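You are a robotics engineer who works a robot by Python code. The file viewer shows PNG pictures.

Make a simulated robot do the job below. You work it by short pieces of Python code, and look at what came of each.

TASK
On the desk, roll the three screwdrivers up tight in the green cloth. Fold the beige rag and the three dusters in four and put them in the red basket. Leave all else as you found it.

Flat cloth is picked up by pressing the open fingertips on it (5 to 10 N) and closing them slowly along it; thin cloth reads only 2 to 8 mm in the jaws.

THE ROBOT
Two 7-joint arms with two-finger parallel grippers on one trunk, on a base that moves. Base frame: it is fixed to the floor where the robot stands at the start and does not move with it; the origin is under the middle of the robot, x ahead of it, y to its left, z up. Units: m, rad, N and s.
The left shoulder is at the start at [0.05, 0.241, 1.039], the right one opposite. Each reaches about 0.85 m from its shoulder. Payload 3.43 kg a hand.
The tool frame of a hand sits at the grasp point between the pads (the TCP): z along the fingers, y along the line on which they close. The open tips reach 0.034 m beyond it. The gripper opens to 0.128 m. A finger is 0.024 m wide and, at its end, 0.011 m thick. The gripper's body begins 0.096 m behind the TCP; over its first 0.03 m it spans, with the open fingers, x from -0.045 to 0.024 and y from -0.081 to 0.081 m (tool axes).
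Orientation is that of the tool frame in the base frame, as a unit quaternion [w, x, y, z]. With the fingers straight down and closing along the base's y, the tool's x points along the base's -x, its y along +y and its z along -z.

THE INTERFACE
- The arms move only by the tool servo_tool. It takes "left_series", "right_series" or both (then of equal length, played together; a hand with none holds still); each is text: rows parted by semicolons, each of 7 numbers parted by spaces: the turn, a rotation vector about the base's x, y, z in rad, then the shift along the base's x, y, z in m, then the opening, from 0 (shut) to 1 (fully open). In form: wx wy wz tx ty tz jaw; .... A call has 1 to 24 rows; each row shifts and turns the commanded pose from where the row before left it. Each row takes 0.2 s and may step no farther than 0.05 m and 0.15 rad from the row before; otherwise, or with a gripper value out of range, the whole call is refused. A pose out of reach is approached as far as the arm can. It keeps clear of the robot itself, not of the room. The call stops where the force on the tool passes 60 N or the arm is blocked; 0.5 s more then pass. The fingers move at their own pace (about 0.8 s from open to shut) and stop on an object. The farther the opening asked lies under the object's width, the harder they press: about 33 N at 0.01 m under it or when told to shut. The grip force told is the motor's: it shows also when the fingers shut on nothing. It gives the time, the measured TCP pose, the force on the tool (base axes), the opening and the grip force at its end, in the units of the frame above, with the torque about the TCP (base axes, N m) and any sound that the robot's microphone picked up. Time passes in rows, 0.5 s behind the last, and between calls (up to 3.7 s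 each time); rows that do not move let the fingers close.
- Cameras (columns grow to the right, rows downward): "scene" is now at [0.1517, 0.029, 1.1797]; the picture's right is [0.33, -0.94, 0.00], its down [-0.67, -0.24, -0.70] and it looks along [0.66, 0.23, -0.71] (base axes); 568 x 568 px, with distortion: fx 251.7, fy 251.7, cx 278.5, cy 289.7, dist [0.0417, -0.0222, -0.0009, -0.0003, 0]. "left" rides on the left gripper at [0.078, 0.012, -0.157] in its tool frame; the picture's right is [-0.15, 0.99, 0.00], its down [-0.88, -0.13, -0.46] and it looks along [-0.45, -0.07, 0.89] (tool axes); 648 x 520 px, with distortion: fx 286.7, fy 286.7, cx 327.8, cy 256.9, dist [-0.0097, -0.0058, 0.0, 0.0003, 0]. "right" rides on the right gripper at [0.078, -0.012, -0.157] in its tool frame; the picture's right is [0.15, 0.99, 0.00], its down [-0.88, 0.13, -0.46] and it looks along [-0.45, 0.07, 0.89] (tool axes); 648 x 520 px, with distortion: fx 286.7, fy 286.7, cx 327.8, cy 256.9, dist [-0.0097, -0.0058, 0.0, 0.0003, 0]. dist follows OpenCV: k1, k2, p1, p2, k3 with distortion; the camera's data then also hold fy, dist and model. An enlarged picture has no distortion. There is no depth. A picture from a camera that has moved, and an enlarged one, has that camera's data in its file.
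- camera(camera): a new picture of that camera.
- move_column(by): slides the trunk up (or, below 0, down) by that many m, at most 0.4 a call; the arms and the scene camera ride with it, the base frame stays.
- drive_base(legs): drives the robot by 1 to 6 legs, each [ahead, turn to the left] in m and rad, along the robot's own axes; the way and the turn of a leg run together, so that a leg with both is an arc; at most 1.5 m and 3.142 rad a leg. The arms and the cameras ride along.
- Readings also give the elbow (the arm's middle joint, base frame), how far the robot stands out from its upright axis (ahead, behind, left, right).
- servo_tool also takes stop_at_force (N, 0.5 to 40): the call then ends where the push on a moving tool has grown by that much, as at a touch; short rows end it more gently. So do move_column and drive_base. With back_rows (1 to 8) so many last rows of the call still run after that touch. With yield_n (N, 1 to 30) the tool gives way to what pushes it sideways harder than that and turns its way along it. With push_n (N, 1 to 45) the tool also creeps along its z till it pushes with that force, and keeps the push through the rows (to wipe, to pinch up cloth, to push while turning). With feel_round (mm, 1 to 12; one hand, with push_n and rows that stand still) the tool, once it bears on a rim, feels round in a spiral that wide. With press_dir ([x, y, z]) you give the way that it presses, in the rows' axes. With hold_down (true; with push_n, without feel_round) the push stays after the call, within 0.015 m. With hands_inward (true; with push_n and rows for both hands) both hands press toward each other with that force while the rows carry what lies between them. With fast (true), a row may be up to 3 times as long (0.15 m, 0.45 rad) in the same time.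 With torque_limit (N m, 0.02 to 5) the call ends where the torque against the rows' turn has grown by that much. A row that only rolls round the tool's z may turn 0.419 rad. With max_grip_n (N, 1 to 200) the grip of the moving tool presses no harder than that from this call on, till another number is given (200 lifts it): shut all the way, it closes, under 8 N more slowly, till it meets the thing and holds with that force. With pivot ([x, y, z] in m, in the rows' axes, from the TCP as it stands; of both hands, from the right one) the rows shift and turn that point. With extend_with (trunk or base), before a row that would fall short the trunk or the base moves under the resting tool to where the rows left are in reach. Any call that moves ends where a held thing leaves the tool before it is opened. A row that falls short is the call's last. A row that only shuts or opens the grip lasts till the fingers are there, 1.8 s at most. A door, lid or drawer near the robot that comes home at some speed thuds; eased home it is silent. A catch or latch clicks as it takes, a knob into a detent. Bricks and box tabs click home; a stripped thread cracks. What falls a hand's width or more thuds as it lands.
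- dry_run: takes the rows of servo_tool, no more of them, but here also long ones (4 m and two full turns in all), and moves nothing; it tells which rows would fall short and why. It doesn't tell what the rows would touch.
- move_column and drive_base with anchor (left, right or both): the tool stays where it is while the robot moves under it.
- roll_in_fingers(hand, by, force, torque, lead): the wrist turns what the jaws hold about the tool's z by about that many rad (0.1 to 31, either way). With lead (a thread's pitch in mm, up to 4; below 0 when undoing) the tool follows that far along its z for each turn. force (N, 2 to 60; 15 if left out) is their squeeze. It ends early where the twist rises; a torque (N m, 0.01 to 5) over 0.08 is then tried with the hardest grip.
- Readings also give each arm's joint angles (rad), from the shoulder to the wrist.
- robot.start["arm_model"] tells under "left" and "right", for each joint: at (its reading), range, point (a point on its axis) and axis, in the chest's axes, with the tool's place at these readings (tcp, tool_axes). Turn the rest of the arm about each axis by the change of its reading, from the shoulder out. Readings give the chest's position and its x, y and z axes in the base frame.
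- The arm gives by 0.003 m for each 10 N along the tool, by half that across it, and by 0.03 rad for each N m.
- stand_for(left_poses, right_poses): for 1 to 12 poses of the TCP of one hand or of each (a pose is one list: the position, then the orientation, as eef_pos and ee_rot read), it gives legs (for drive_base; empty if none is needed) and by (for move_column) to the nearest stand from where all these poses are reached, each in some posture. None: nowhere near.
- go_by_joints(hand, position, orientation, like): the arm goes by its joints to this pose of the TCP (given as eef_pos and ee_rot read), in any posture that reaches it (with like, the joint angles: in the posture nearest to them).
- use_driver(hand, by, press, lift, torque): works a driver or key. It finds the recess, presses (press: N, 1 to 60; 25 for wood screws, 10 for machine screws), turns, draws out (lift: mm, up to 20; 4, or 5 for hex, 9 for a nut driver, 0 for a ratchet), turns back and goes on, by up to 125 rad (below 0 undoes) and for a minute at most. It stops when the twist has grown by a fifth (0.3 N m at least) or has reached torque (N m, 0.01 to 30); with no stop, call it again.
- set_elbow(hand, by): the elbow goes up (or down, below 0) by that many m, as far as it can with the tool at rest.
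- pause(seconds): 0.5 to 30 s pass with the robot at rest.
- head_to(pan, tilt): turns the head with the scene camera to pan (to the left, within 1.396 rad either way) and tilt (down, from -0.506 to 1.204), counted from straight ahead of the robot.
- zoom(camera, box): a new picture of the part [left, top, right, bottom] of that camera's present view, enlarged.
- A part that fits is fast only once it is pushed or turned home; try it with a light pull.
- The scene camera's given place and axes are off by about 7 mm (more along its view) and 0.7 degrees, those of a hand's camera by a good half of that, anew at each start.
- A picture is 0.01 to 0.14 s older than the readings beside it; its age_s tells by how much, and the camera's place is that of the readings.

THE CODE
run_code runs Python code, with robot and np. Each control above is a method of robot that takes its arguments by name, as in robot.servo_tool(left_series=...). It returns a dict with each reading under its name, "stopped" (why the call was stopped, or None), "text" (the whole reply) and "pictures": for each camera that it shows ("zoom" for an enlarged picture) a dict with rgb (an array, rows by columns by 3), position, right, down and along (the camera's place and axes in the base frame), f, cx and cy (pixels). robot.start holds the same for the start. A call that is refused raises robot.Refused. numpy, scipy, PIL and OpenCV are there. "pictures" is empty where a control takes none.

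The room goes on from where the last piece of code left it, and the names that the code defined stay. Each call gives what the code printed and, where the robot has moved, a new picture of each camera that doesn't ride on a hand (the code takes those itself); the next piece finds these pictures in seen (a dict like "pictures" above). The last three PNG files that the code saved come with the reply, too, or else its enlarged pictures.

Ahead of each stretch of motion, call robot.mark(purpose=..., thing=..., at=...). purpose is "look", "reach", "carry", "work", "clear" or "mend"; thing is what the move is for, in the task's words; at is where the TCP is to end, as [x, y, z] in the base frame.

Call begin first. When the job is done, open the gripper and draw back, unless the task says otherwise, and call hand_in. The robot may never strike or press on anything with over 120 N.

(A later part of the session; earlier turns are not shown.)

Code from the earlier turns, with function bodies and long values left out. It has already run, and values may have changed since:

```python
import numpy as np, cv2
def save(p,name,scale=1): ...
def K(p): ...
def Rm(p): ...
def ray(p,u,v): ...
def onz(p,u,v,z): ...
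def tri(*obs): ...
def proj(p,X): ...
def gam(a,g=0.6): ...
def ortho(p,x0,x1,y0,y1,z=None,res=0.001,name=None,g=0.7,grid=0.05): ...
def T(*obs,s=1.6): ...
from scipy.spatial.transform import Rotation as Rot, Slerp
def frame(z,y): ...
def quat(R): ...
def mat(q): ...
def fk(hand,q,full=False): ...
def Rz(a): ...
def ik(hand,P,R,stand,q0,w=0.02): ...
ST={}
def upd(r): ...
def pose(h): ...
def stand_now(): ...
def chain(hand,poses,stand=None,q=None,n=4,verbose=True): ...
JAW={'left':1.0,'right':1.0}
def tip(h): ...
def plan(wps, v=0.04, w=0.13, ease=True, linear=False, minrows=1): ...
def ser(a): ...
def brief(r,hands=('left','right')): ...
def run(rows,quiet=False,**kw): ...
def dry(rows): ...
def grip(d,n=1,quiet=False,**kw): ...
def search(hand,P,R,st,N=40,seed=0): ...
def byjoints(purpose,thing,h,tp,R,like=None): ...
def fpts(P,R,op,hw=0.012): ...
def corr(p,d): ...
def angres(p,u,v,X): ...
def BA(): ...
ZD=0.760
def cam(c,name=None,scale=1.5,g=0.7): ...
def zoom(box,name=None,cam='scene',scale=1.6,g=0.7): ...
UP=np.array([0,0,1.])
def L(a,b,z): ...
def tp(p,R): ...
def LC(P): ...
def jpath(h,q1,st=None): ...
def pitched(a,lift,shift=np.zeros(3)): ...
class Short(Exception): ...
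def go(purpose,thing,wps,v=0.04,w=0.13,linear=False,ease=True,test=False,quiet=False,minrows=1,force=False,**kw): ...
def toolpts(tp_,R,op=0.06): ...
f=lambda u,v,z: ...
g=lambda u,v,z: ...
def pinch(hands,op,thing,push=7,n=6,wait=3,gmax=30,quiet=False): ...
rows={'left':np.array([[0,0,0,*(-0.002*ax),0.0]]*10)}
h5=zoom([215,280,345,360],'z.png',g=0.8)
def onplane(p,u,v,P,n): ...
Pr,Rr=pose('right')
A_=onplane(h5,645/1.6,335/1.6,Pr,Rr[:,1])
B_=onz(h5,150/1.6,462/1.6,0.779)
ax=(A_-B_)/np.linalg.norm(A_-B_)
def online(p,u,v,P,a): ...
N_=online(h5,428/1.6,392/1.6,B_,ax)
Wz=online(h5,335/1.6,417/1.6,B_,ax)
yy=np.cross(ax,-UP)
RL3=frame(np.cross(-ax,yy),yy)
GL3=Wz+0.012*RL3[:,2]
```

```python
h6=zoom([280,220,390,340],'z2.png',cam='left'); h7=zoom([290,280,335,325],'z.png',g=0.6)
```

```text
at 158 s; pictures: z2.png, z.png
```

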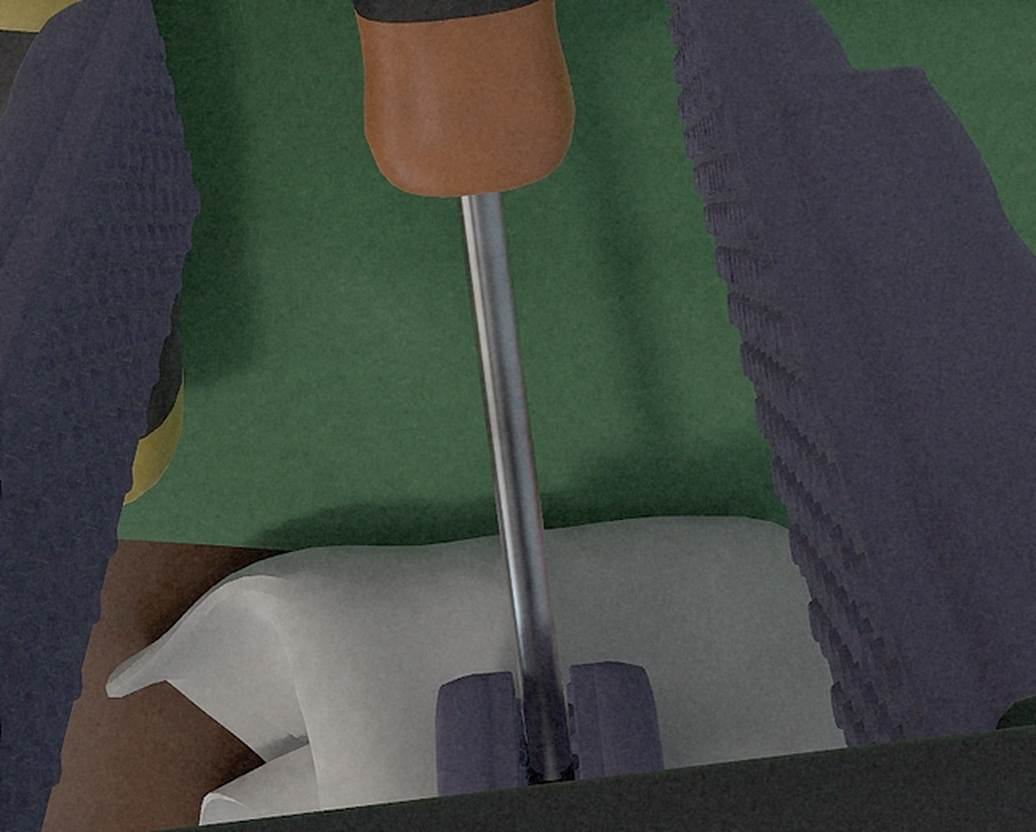

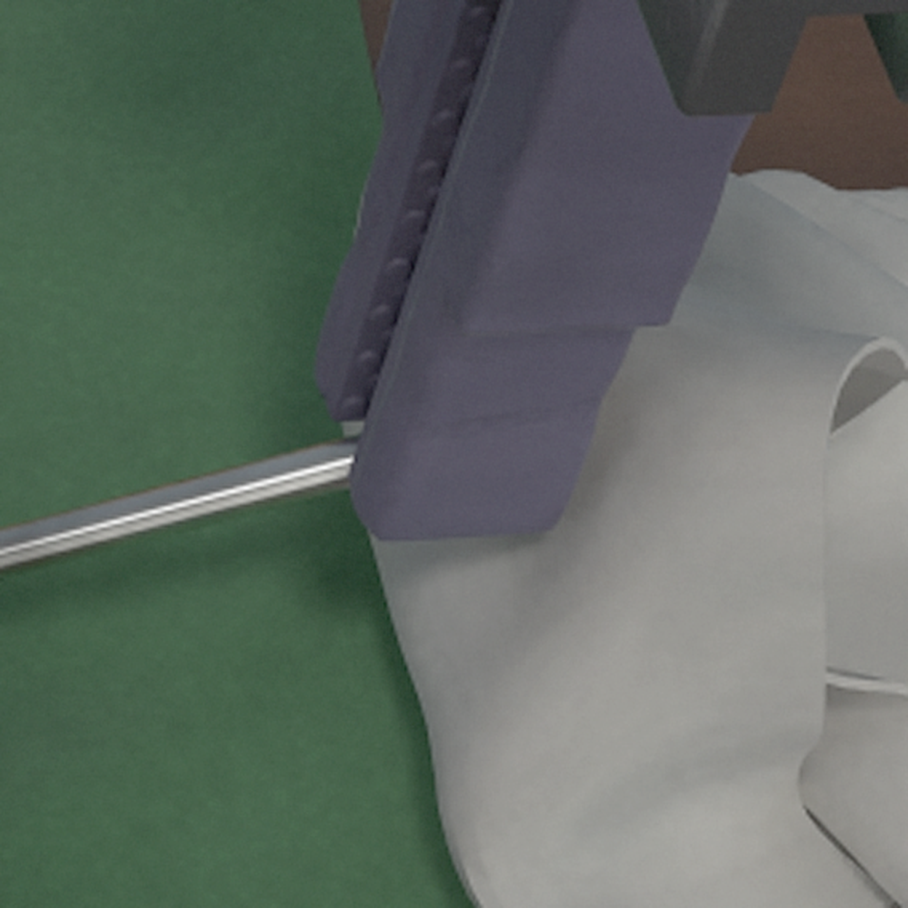

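```python
r=go('mend','orange screwdriver',{'left':[(GL3+0.004*ax,RL3,0.048)]},v=0.014)
r=grip({'left':0.0},max_grip_n=10,quiet=True)
r=grip({'left':0.0},max_grip_n=70)
r=grip({'right':0.014},quiet=True,max_grip_n=30)
Rr2=frame(RL3[:,2]*0.5-UP*0.5,-RL3[:,1])
tr=tip('right')
Cn=B_+ax*((tr-B_)@ax-0.004); print(Cn,tr)
r=go('mend','white duster',{'right':[(Cn+0.013*Rr2[:,2],Rr2,0.014)]},v=0.006,w=0.04)
r=grip({'right':0.0076})
h4=zoom([250,150,410,330],'z2.png',cam='right'); h7=zoom([280,270,345,335],'z.png',g=0.6)
```

```text
left tip [0.6624 0.4813 0.7779] z [ 0.03 -0.15 -0.99] y [0.97 0.22 0.  ] F [1.8, 2.2, 1.8] open 0.0496 grip 0.0 q [ 1.55  0.24 -1.81  1.42  1.63 -1.18 -0.29] elb [0.494, 0.766, 1.118]
t 159.8 stopped None chest z 1.1297 ["left joints allow a turn about the tool's z of: [2.618, -3.316]", 'stops so far: 2']
left tip [0.6614 0.4815 0.7773] z [ 0.03 -0.15 -0.99] y [0.98 0.22 0.  ] F [0.9, 1.2, 0.3] open 0.0286 grip 32.6 q [ 1.55  0.24 -1.81  1.42  1.63 -1.18 -0.29] elb [0.494, 0.766, 1.118]
t 162.2 stopped None chest z 1.1297 ["left joints allow a turn about the tool's z of: [2.618, -3.316]", 'stops so far: 2']
[0.685  0.3775 0.8053] [0.6855 0.3736 0.8062]
right tip [0.6848 0.3767 0.7924] z [ 0.02 -0.08 -1.  ] y [-0.97 -0.22 -0.  ] F [1.7, -0.9, -1.1] open 0.0138 grip 0.1 q [ 1.58  0.39 -1.8   1.48  1.56 -1.41 -0.59] elb [0.555, 0.132, 1.128]
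t 164.9 stopped None chest z 1.1297 ["right joints allow a turn about the tool's z of: [2.967, -2.269]", 'stops so far: 2']
right tip [0.6849 0.3767 0.7924] z [ 0.02 -0.08 -1.  ] y [-0.97 -0.22 -0.  ] F [1.7, -1.1, -1.0] open 0.0075 grip 0.0 q [ 1.58  0.39 -1.8   1.48  1.56 -1.41 -0.59] elb [0.555, 0.132, 1.128]
t 165.6 stopped None chest z 1.1297 ["right joints allow a turn about the tool's z of: [2.967, -2.269]", 'stops so far: 2']
at 166 s; pictures: scene, z2.png, z.png
```

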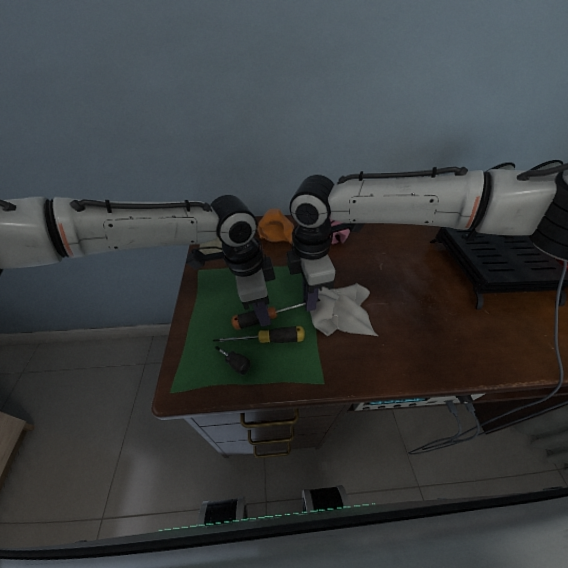

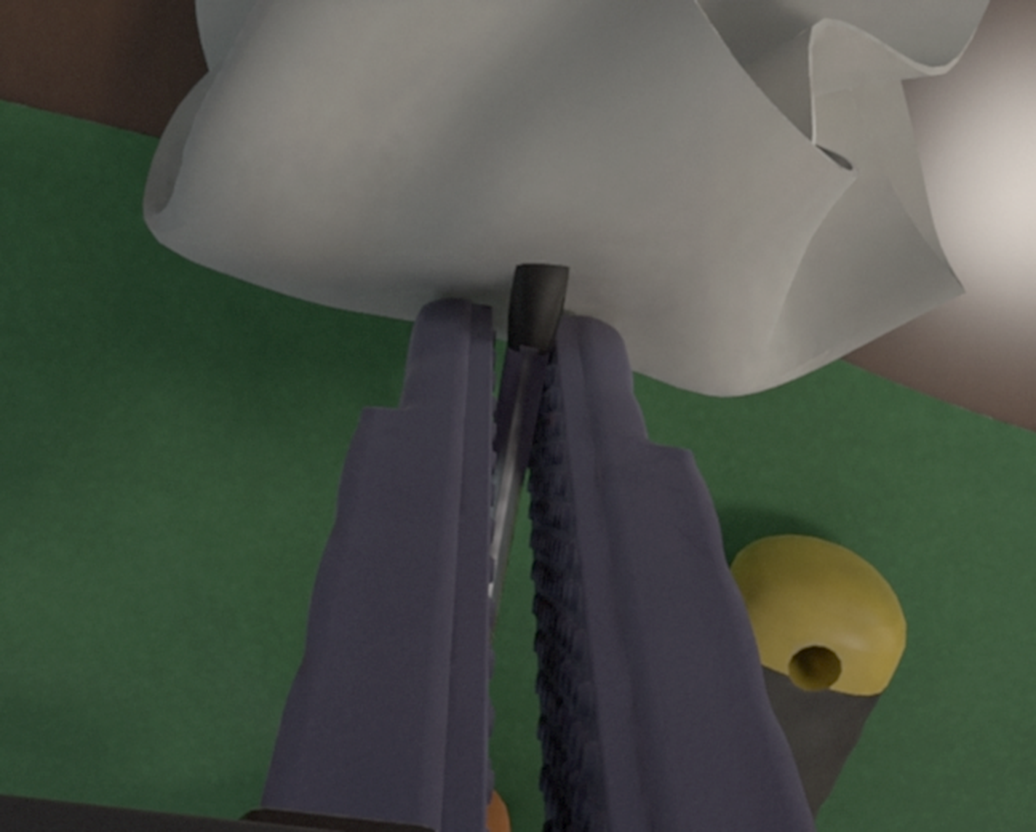

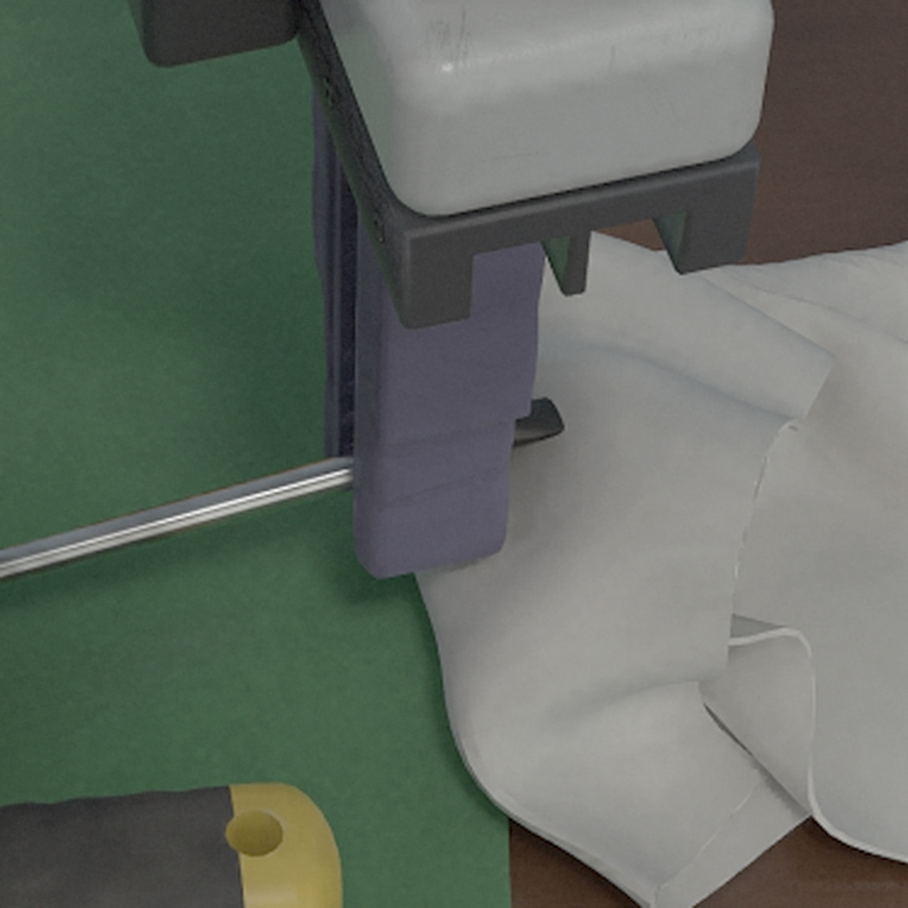

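```python
tl=tip('left'); axh=ax.copy(); axh[2]=0.02
r=go('mend','white duster',{'left':[(tl-0.05*axh,None,None)]},v=0.005,stop_at_force=30,ease=False)
print(ST['right_ft_force'],ST['right_opening'],tip('right'))
h4=zoom([250,150,410,330],'z2.png',cam='right'); h3=zoom([200,260,400,380],'z.png',g=0.8)
```

```text
left tip [0.6505 0.5291 0.7772] z [ 0.03 -0.15 -0.99] y [0.97 0.22 0.  ] F [1.3, -1.4, 1.2] open 0.0286 grip 32.9 q [ 1.57  0.39 -1.84  1.54  1.62 -1.16 -0.32] elb [0.478, 0.809, 1.123]
t 168.0 stopped None chest z 1.1287 ["left joints allow a turn about the tool's z of: [2.618, -3.316]", 'stops so far: 2']
[1.9, -1.1, -0.7] 0.0075 [0.6848 0.3765 0.7924]
at 168 s; pictures: scene, z2.png, z.png
```

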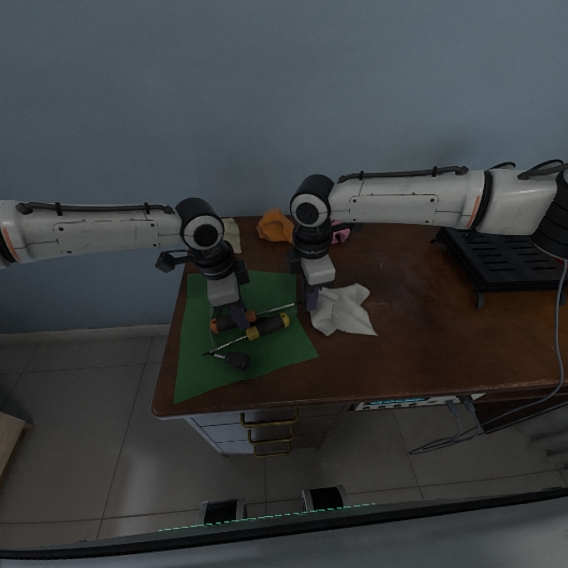

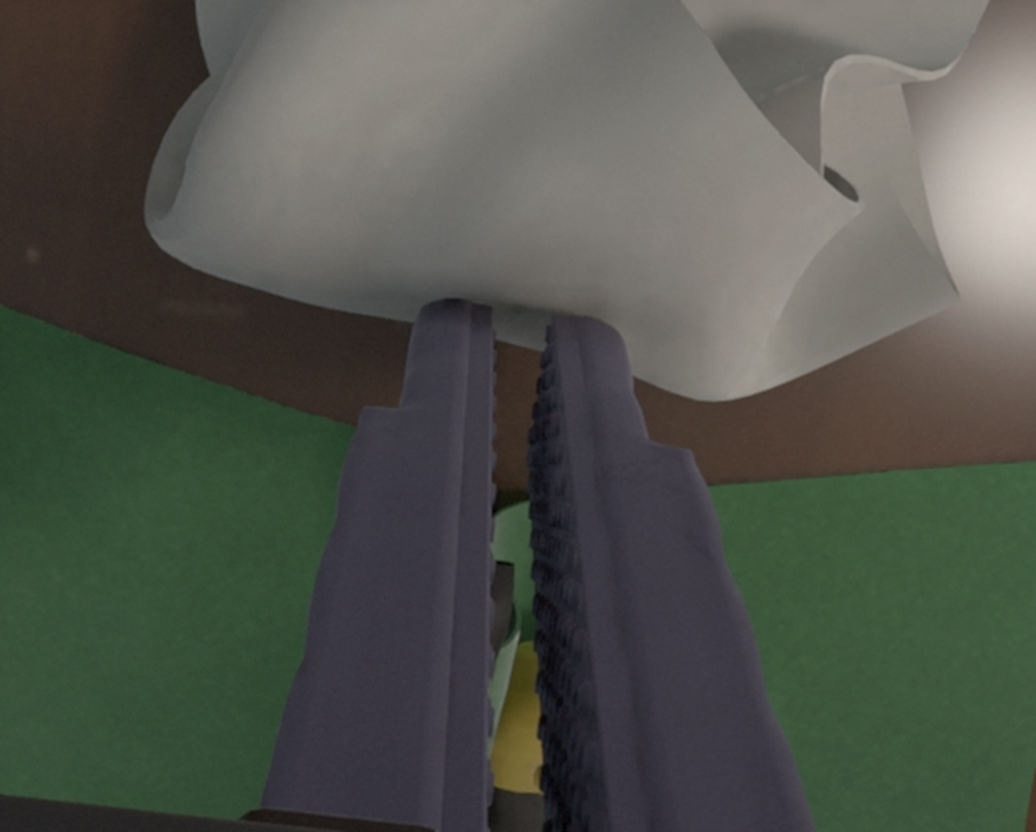

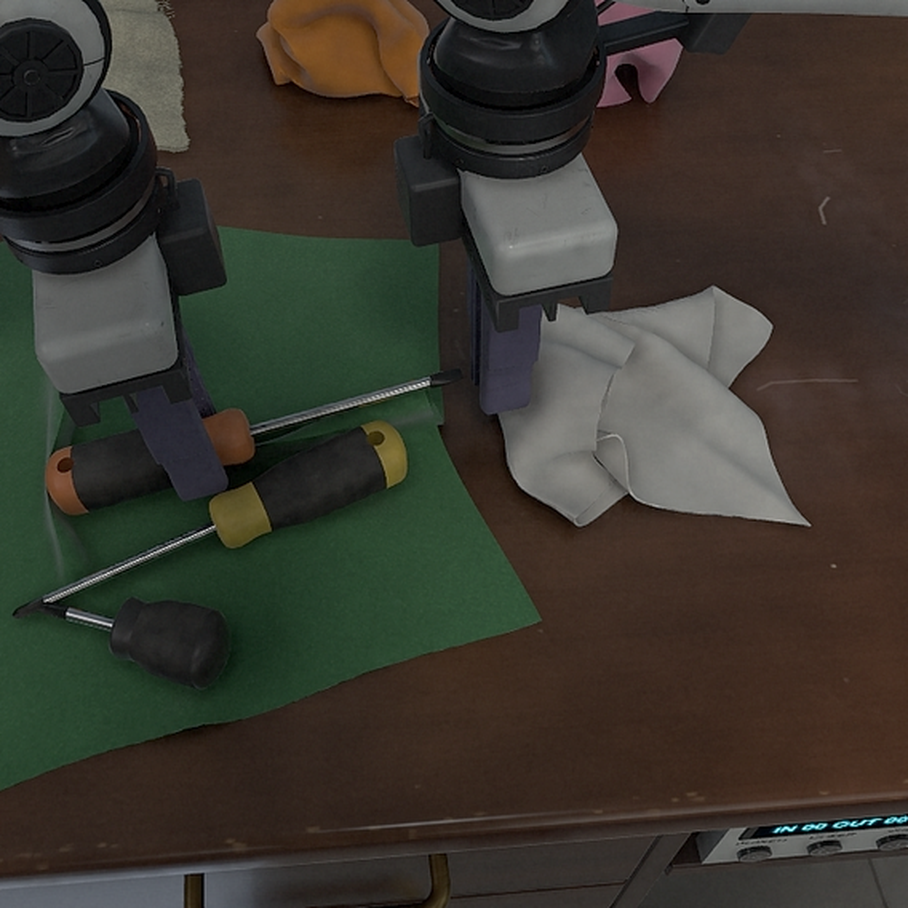

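```python
tr=tip('right')
r=go('mend','white duster',{'right':[(tr+[0.004,-0.02,-0.01],None,None),(tr+[0.01,-0.06,-0.012],None,None),(tr+[-0.02,-0.05,0.07],None,0.03)]},v=0.025)
tl=tip('left')
r=go('mend','green cloth',{'left':[(tl+0.047*axh+[0,0,-0.001],None,None)]},v=0.012)
h3=zoom([150,240,400,420],'z.png',g=0.7); ortho(h3,0.45,0.95,0.2,0.72,name='o.png',res=0.0006)
```

```text
right tip [0.6653 0.326  0.8625] z [ 0.02 -0.07 -1.  ] y [-0.98 -0.22 -0.  ] F [0.3, 0.3, -1.8] open 0.0304 grip 0.0 q [ 1.72  0.58 -1.76  1.69  1.64 -1.51 -0.59] elb [0.534, 0.075, 1.167]
t 170.7 stopped None chest z 1.1303 ["right joints allow a turn about the tool's z of: [3.84, -2.269]", 'stops so far: 2']
left tip [0.6604 0.4847 0.7769] z [ 0.03 -0.14 -0.99] y [ 0.97  0.22 -0.  ] F [-0.2, 2.1, 1.9] open 0.0286 grip 32.6 q [ 1.54  0.25 -1.81  1.42  1.63 -1.18 -0.3 ] elb [0.493, 0.7681, 1.117]
t 172.2 stopped None chest z 1.1302 ["left joints allow a turn about the tool's z of: [2.618, -3.316]", 'stops so far: 2']
at 172 s; pictures: scene, z.png, o.png
```

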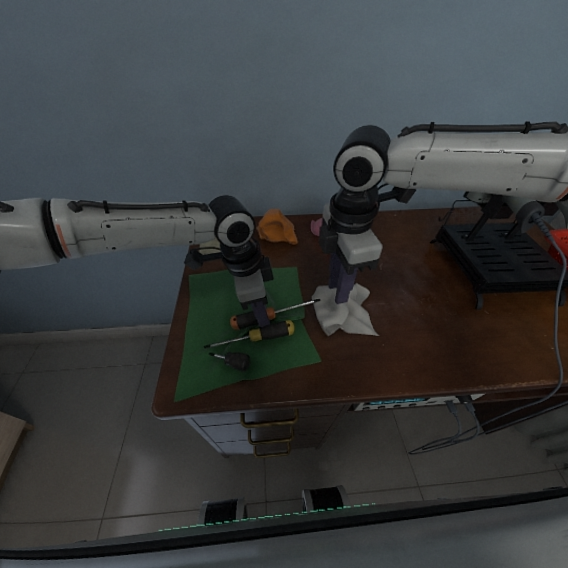

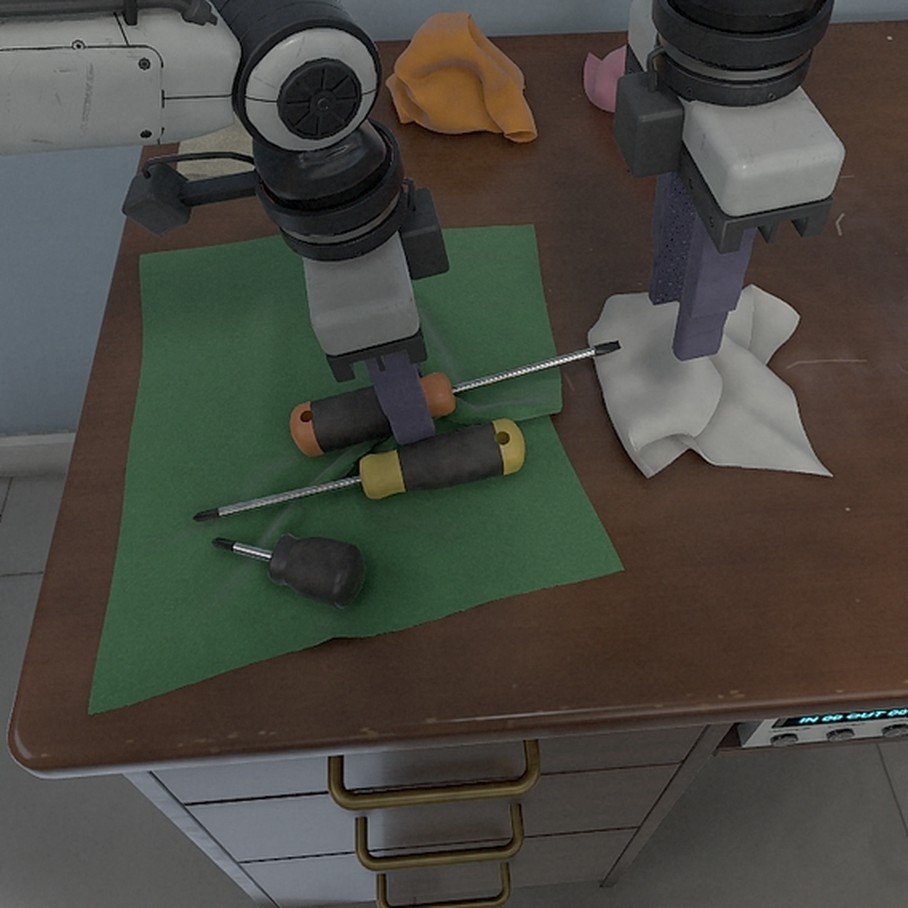

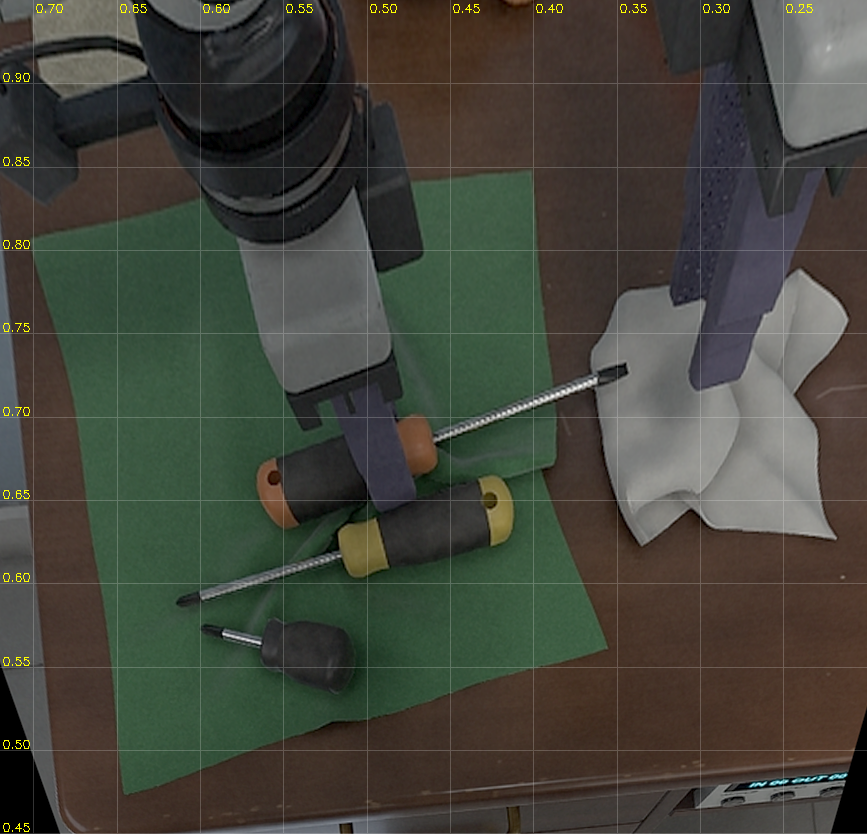

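```python
RRv=frame(-UP,[-0.98,-0.2,0])
p0=np.array([0.578,0.383,ZD+0.0045])
r=go('mend','green cloth',{'right':[(p0+[0.01,-0.01,0.04],RRv,0.006),(p0,RRv,0.006)]},v=[0.035,0.015])
dv=np.array([-0.047,-0.013,0])
robot.mark(purpose='mend',thing='green cloth',at=[float(x) for x in pose('right')[0]+dv])
j=JAW['right']
r=run({'right':np.array([[0,0,0,0,0,0,j]]*2+[[0,0,0,*(dv/7),j]]*7)},push_n=4)
h3=zoom([150,240,400,420],'z.png',g=0.7); ortho(h3,0.45,0.95,0.2,0.72,name='o.png',res=0.0006)
```

```text
right tip [0.5778 0.3831 0.764 ] z [ 0. -0. -1.] y [-0.98 -0.2  -0.  ] F [1.4, -0.1, -0.5] open 0.007 grip 0.1 q [ 1.54  0.51 -1.85  1.9   1.44 -1.3  -0.24] elb [0.544, 0.097, 1.117]
t 174.3 stopped None chest z 1.1297 ["right joints allow a turn about the tool's z of: [3.316, -2.618]", 'stops so far: 2']
right tip [0.532  0.3711 0.7615] z [ 0.01  0.   -1.  ] y [-0.98 -0.2  -0.01] F [3.7, 0.8, 4.7] open 0.0058 grip 0.1 q [ 1.53  0.56 -1.87  2.09  1.37 -1.31 -0.1 ] elb [0.538, 0.081, 1.113]
t 176.5 stopped None chest z 1.1297 ["right joints allow a turn about the tool's z of: [3.142, -2.793]", 'stops so far: 2']
at 177 s; pictures: scene, z.png, o.png
```

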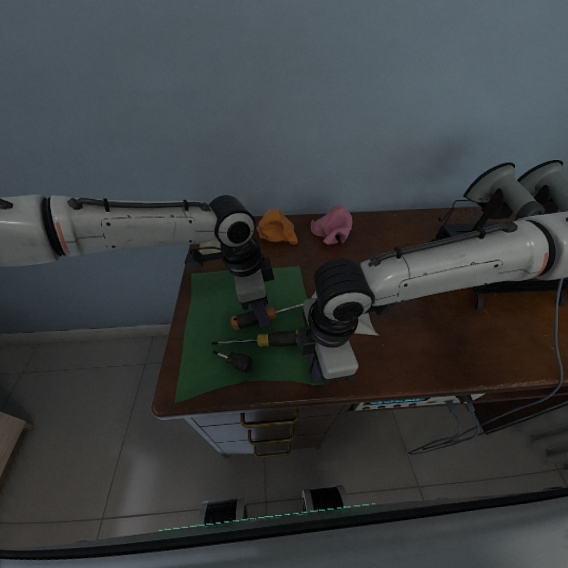

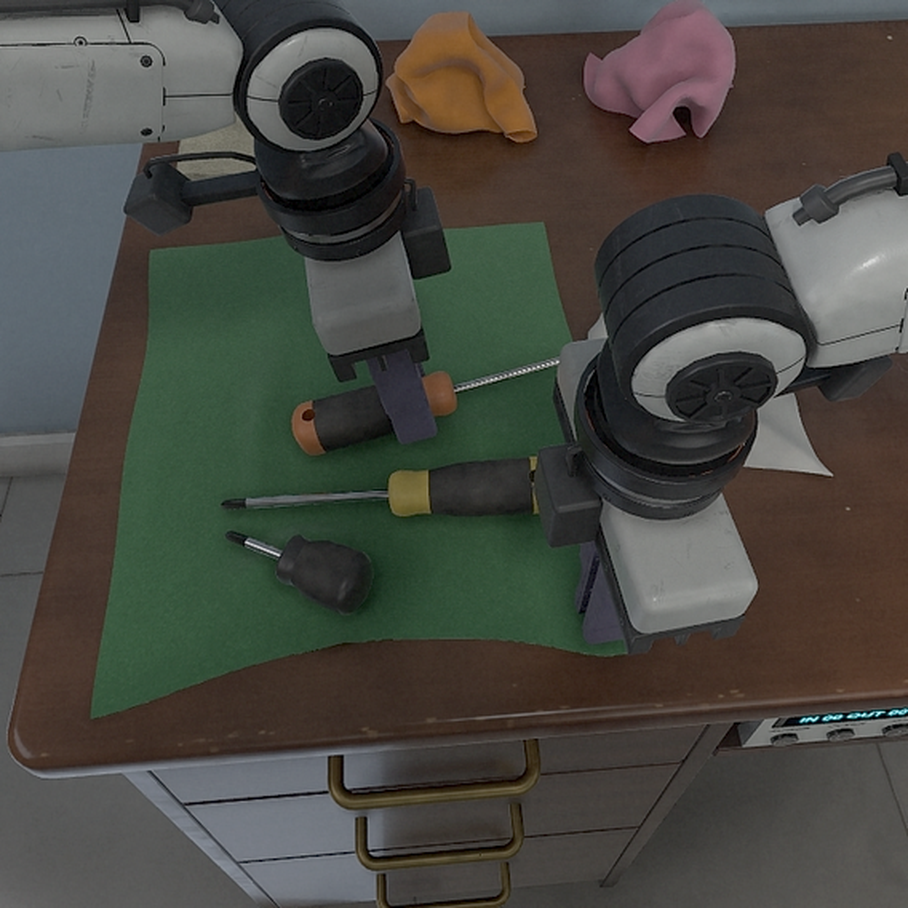

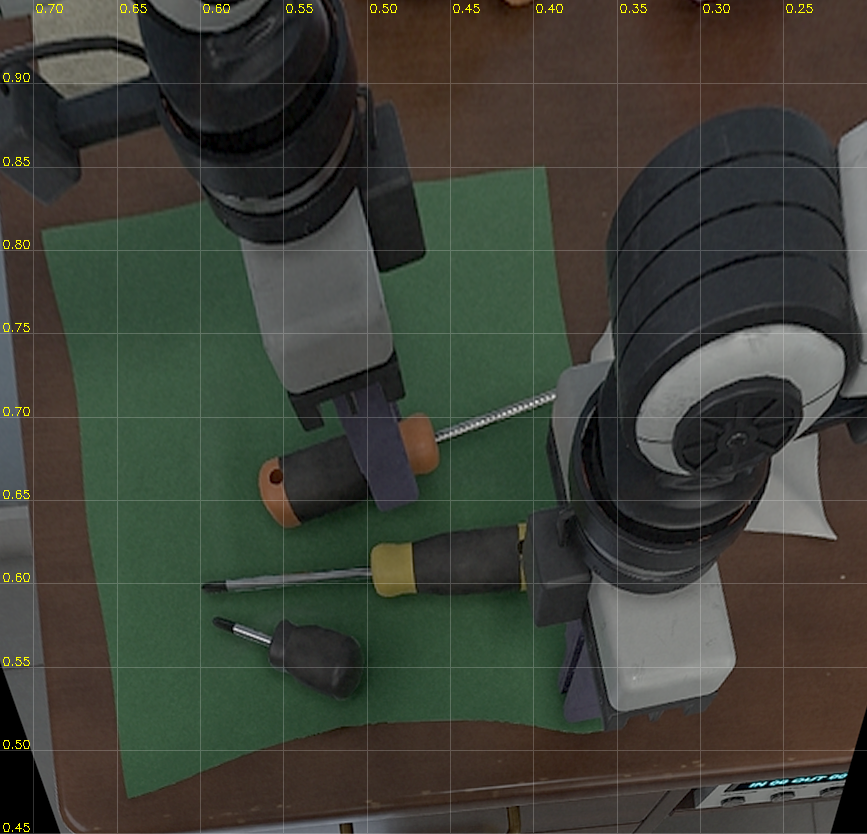

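```python
tl=tip('left'); tr=tip('right')
Rlv=Rot.from_rotvec(RL3[:,1]*0.0).as_matrix()@RL3
RRy=frame(-UP,-(Rz(np.radians(2.5))@np.array([1,0,0])))
r=go('mend','the three screwdrivers',{'left':[(tl+[0,0.005,0.03],None,None),([0.67,0.585,0.84],RL3,None)],'right':[(tr+[0,0,0.04],None,0.02),([0.600,0.43,0.83],RRy,0.055)]},v=0.03)
h3=zoom([150,240,400,420],'z.png',g=0.7); ortho(h3,0.45,0.95,0.2,0.72,name='o.png',res=0.0006); pr19=cam('right','r.png'); pl7=cam('left')
```

```text
left tip [0.6697 0.5855 0.8395] z [ 0.03 -0.15 -0.99] y [ 0.97  0.22 -0.  ] F [-0.1, 0.3, -0.9] open 0.0286 grip 32.4 q [ 1.66  0.52 -1.78  1.53  1.73 -1.28 -0.47] elb [0.458, 0.843, 1.152]
right tip [0.5989 0.4289 0.8279] z [-0.   -0.01 -1.  ] y [-1.   -0.04  0.  ] F [1.1, -1.1, 0.3] open 0.0551 grip 0.1 q [ 1.64  0.37 -1.75  1.75  1.61 -1.41 -0.13] elb [0.555, 0.137, 1.147]
t 178.5 stopped None chest z 1.1302 ["left joints allow a turn about the tool's z of: [2.443, -3.491]", "right joints allow a turn about the tool's z of: [3.142, -2.793]", 'stops so far: 2']
at 179 s; pictures: scene, z.png, o.png, r.png
```

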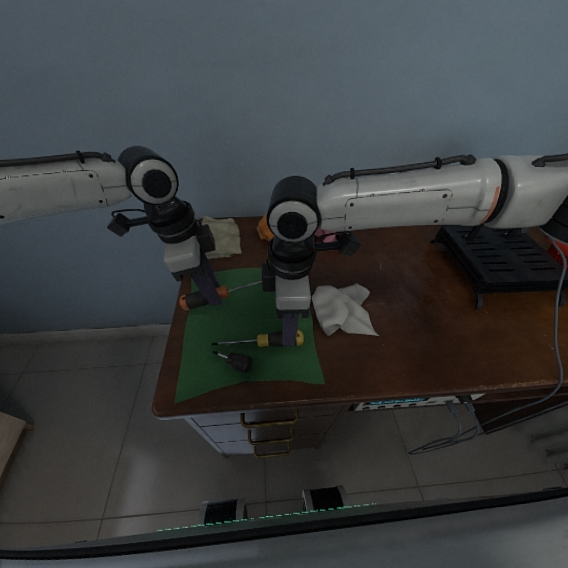

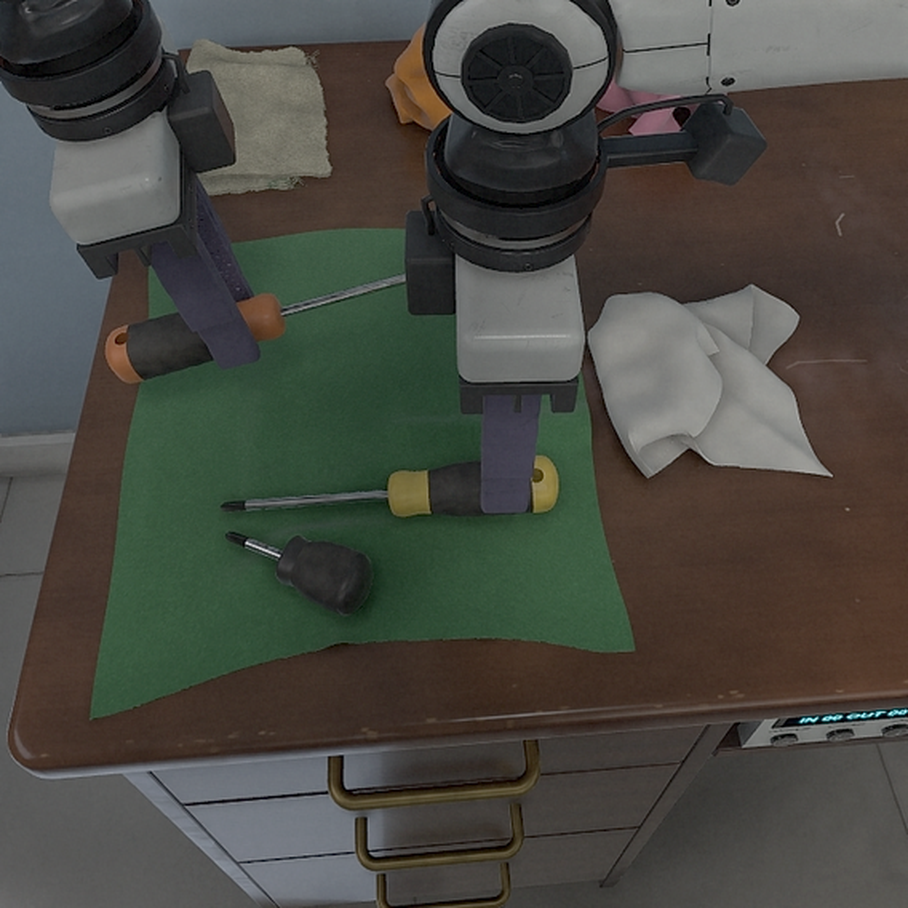

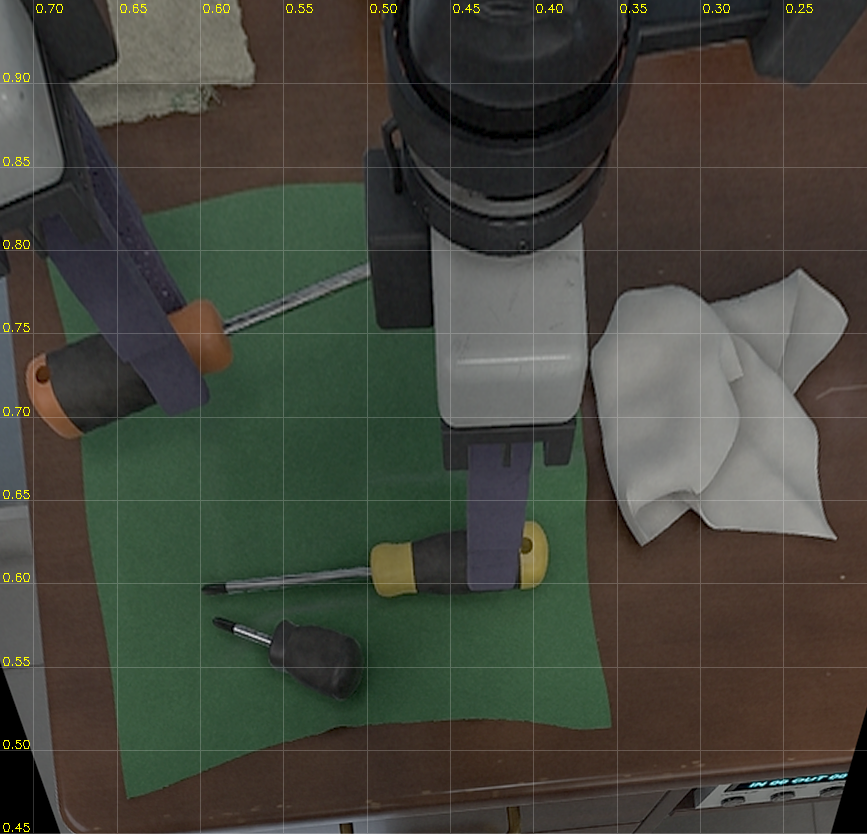

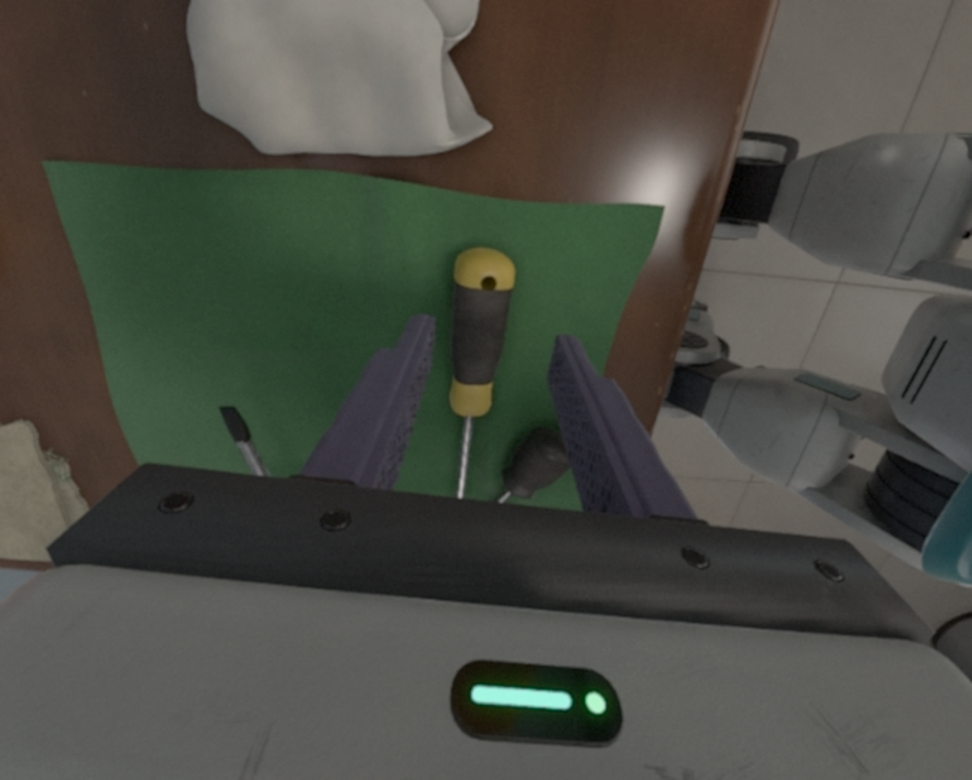

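```python
g=lambda u,v,z: onz(h3,u/1.6,v/1.6,z)
yn=g(389,494,0.7755); yb=g(545,486,0.779); yt=g(221,507,0.765); print(yn,yb,yt, onz(pr19,471/1.5,413/1.5,0.7755),onz(pr19,484/1.5,272/1.5,0.779))
ya=(yb-yn); ya[2]=0; ya/=np.linalg.norm(ya)
Pl,Rl=pose('left'); on=onplane(h3,284/1.6,311/1.6,Pl,Rl[:,1]); print('orange neck in tool',Rl.T@(on-tip('left')))
u_=np.array([np.cos(0.127),np.sin(0.127),0]); v_=np.cross(UP,u_); Mn=np.array([0.508,0.503,0])
Cb=L(0.110,0,0); th=np.radians(15.5); e_=np.array([-np.sin(th),np.cos(th),0]); n_=np.array([np.cos(th),np.sin(th),0])
RRy=frame(-UP,np.cross(-UP,ya)); GY=yn+0.079*ya; GY[2]=0.7715
r=go('mend','yellow screwdriver',{'right':[(GY+[0,0,0.02],RRy,0.055),(GY,RRy,0.055)]},v=0.016)
r=grip({'right':0.0},max_grip_n=20)
RRy2=frame(-UP,-n_)
Yp=Cb-0.0125*n_-0.099*e_+[0,0,0.0125]
axo=-e_*np.cos(0.04)-UP*np.sin(0.04); RLo=frame(np.cross(-axo,n_),n_)
Op=Cb+0.0125*n_+0.048*e_+[0,0,0.0075]
print(RLo,Op,Yp)
```

```text
[0.5988 0.495  0.7755] [0.6045 0.4015 0.779 ] [0.5933 0.5972 0.765 ] [0.5992 0.4947 0.7755] [0.6074 0.4037 0.779 ]
orange neck in tool [-0.0293 -0.     -0.0087]
right tip [0.6039 0.416  0.7709] z [-0.01  0.   -1.  ] y [-1.   -0.06  0.01] F [0.7, 0.1, 0.6] open 0.0551 grip 0.0 q [ 1.53  0.4  -1.81  1.74  1.5  -1.32 -0.17] elb [0.553, 0.128, 1.115]
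t 180.1 stopped None chest z 1.1301 ["right joints allow a turn about the tool's z of: [3.142, -2.793]", 'stops so far: 2']
right tip [0.6042 0.4157 0.7711] z [-0.  0. -1.] y [-1.   -0.06  0.  ] F [1.0, -0.6, 0.0] open 0.0328 grip 18.3 q [ 1.53  0.4  -1.81  1.74  1.5  -1.33 -0.17] elb [0.553, 0.128, 1.115]
t 181.5 stopped None chest z 1.13 ["right joints allow a turn about the tool's z of: [3.142, -2.793]", 'stops so far: 2']
[[-0.267   0.9636 -0.0107]
 [ 0.9629  0.2672  0.0385]
 [ 0.04    0.     -0.9992]] [0.6163 0.5665 0.7675] [0.6315 0.4182 0.7725]
at 182 s; pictures: scene
```

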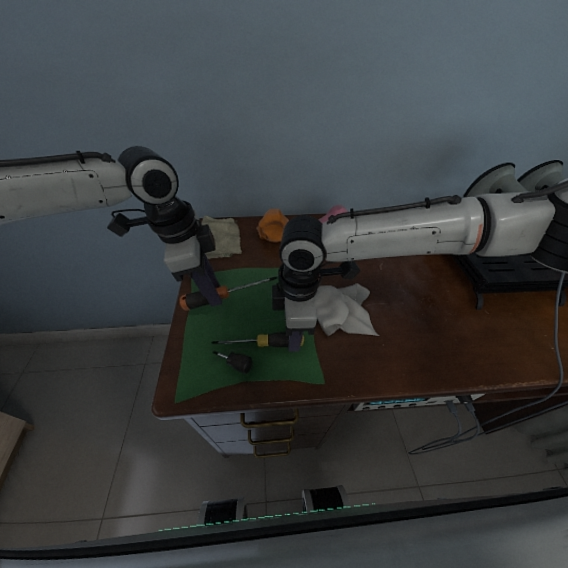

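```python
tr=tip('right'); tl=tip('left')
r=go('mend','the three screwdrivers',{'left':[(tl,None,None),(Op+[0.01,0.005,0.05],RLo,None),(Op+[0,0,0.012],RLo,None),(Op+[0,0,0.001],RLo,None)],
 'right':[(tr+[0,-0.01,0.035],None,None),([0.60,0.34,0.83],RRy2,None),(None,None,None),(None,None,None)]},v=[0.03,0.03,0.02,0.006])
r=grip({'left':0.045},quiet=True)
sb=g(335,578,0.78); st_=g(226,535,0.766); sn=g(280,557,0.775); print(sb,sn,st_)
sd=st_-sb; sd[2]=0; sd/=np.linalg.norm(sd); print(sd)
RLs=frame(-UP,np.cross(-UP,sd))
r=go('mend','stubby screwdriver',{'left':[(tip('left')+[0,0,0.045],None,None),(sb+[0,0,0.05],RLs,0.052)]},v=0.025)
h3=zoom([170,260,350,400],'z.png',g=0.7); pl8=cam('left','l.png')
```

```text
left tip [0.6172 0.5667 0.7685] z [-0.01  0.04 -1.  ] y [ 0.96  0.27 -0.  ] F [0.1, 0.4, -0.6] open 0.0286 grip 32.5 q [ 1.6   0.37 -1.91  1.61  1.58 -1.29 -0.17] elb [0.48, 0.804, 1.134]
right tip [0.5996 0.3403 0.83  ] z [ 0. -0. -1.] y [-0.96 -0.27 -0.  ] F [2.7, -0.5, -1.8] open 0.0328 grip 18.7 q [ 1.66  0.66 -1.78  1.94  1.57 -1.4  -0.45] elb [0.525, 0.053, 1.15]
t 183.7 stopped None chest z 1.1328 ["left joints allow a turn about the tool's z of: [2.793, -3.142]", "right joints allow a turn about the tool's z of: [3.665, -2.443]", 'stops so far: 2']
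[0.5432 0.5207 0.78  ] [0.5572 0.5543 0.775 ] [0.5745 0.5904 0.766 ]
[0.4106 0.9118 0.    ]
left tip [0.543  0.5209 0.8304] z [ 0.  0. -1.] y [ 0.91 -0.41  0.  ] F [0.0, 0.8, 0.1] open 0.0525 grip 0.2 q [ 1.71  0.38 -1.81  1.93  1.62 -1.35 -0.57] elb [0.477, 0.807, 1.165]
t 187.2 stopped None chest z 1.1296 ["left joints allow a turn about the tool's z of: [2.269, -4.014]", 'stops so far: 2']
at 187 s; pictures: scene, z.png, l.png
```

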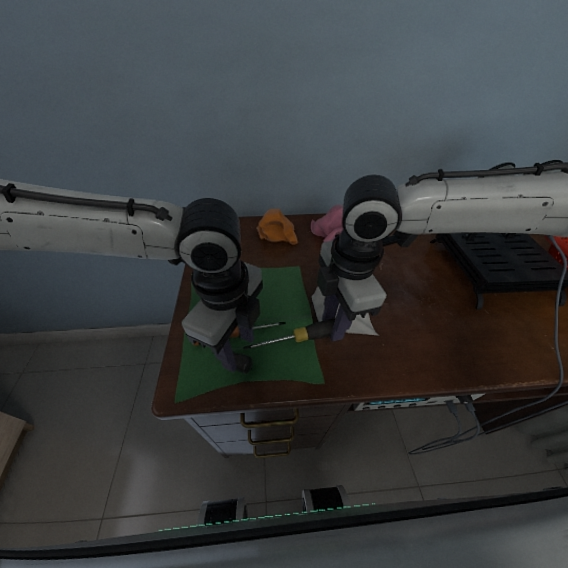

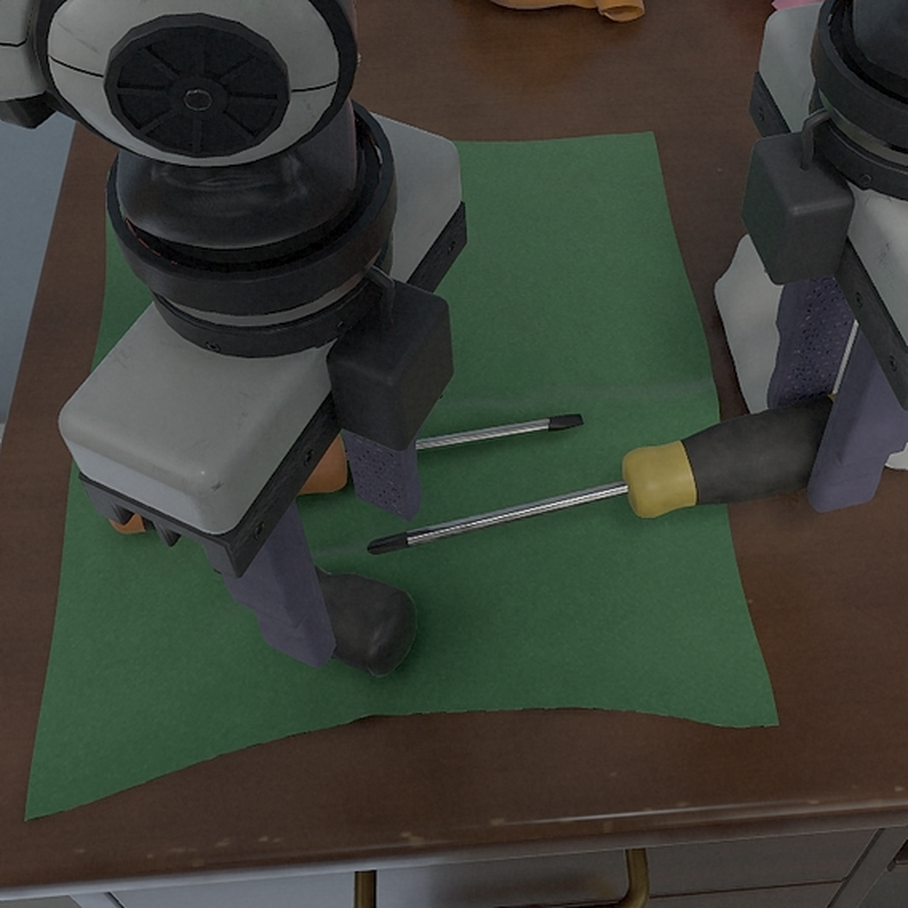

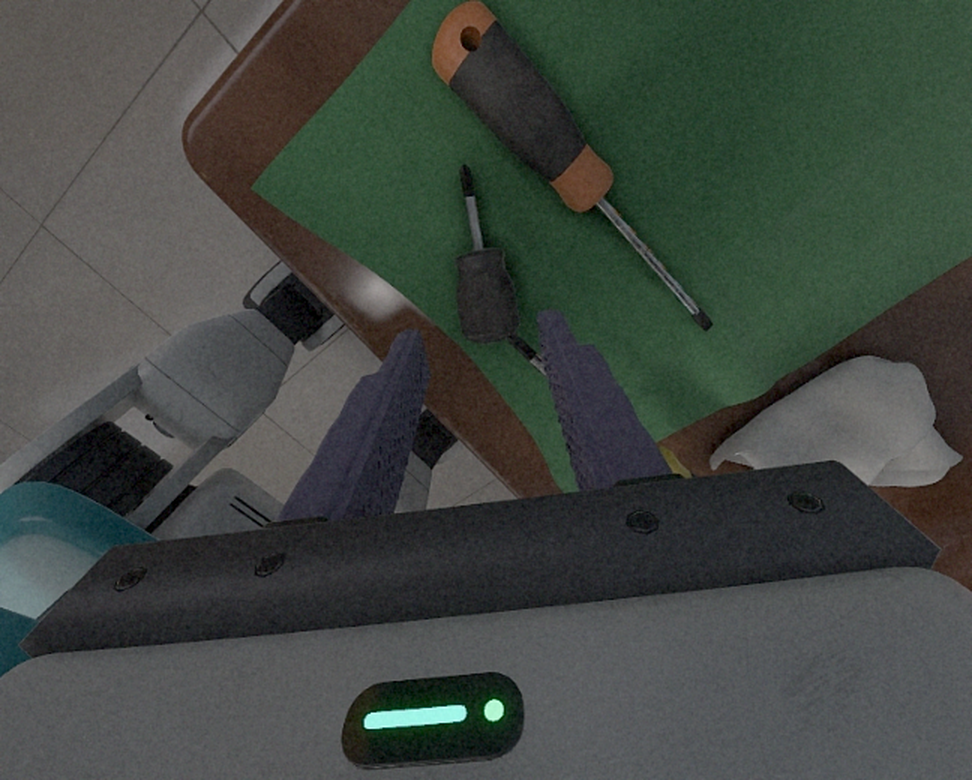

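```python
f=lambda u,v,z: onz(pl8,u/1.5,v/1.5,z)
ot=f(707,327,0.765); on_=f(598,200,0.774); ob=f(462,25,0.779); print('orange',ot,on_,ob,T((h3,583,420),(pl8,707*1.6/1.5,327*1.6/1.5)))
sb=f(487,302,0.78); sn=f(477,248,0.775); st_=f(464,166,0.766); print('stubby',sb,sn,st_)
oe=ob-ot; oe[2]=0; oe/=np.linalg.norm(oe); print(np.degrees(np.arctan2(-oe[0],oe[1])), (on_-Cb)@e_,(on_-Cb)@n_)
GS=sb.copy(); GS[2]=0.7725
r=go('mend','stubby screwdriver',{'left':[(GS+[0,0,0.04],RLs,0.052),(GS,RLs,0.052)],'right':[(tip('right')-0.035*e_,None,None),(None,None,None)]},v=0.013)
r=grip({'left':0.0},max_grip_n=7)
```

```text
orange [0.6529 0.4335 0.765 ] [0.6263 0.5374 0.774 ] [0.6067 0.635  0.779 ] (array([0.6533, 0.4326, 0.7635]), [0.0001, 0.0001])
stubby [0.5485 0.5242 0.78  ] [0.5595 0.5513 0.775 ] [0.5756 0.5886 0.766 ]
12.916678118737996 0.017289984296300326 0.014308429294690188
left tip [0.5488 0.5239 0.7724] z [ 0.01  0.   -1.  ] y [ 0.91 -0.41  0.  ] F [0.7, 1.5, 1.4] open 0.0525 grip 0.1 q [ 1.61  0.36 -1.9   1.88  1.51 -1.26 -0.58] elb [0.482, 0.801, 1.136]
right tip [0.6086 0.3067 0.8303] z [ 0. -0. -1.] y [-0.96 -0.27 -0.  ] F [0.2, -0.2, -1.1] open 0.0328 grip 18.0 q [ 1.66  0.76 -1.78  1.96  1.57 -1.41 -0.54] elb [0.51, 0.027, 1.147]
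t 189.2 stopped None chest z 1.1304 ["left joints allow a turn about the tool's z of: [2.269, -3.665]", "right joints allow a turn about the tool's z of: [3.491, -2.443]", 'stops so far: 2']
left tip [0.5484 0.5238 0.7722] z [-0.  0. -1.] y [ 0.91 -0.41 -0.  ] F [0.5, 0.9, 1.1] open 0.0352 grip 5.6 q [ 1.61  0.36 -1.9   1.87  1.52 -1.26 -0.6 ] elb [0.482, 0.801, 1.135]
t 190.7 stopped None chest z 1.1303 ["left joints allow a turn about the tool's z of: [2.269, -3.665]", 'stops so far: 2']
at 191 s; pictures: scene
```

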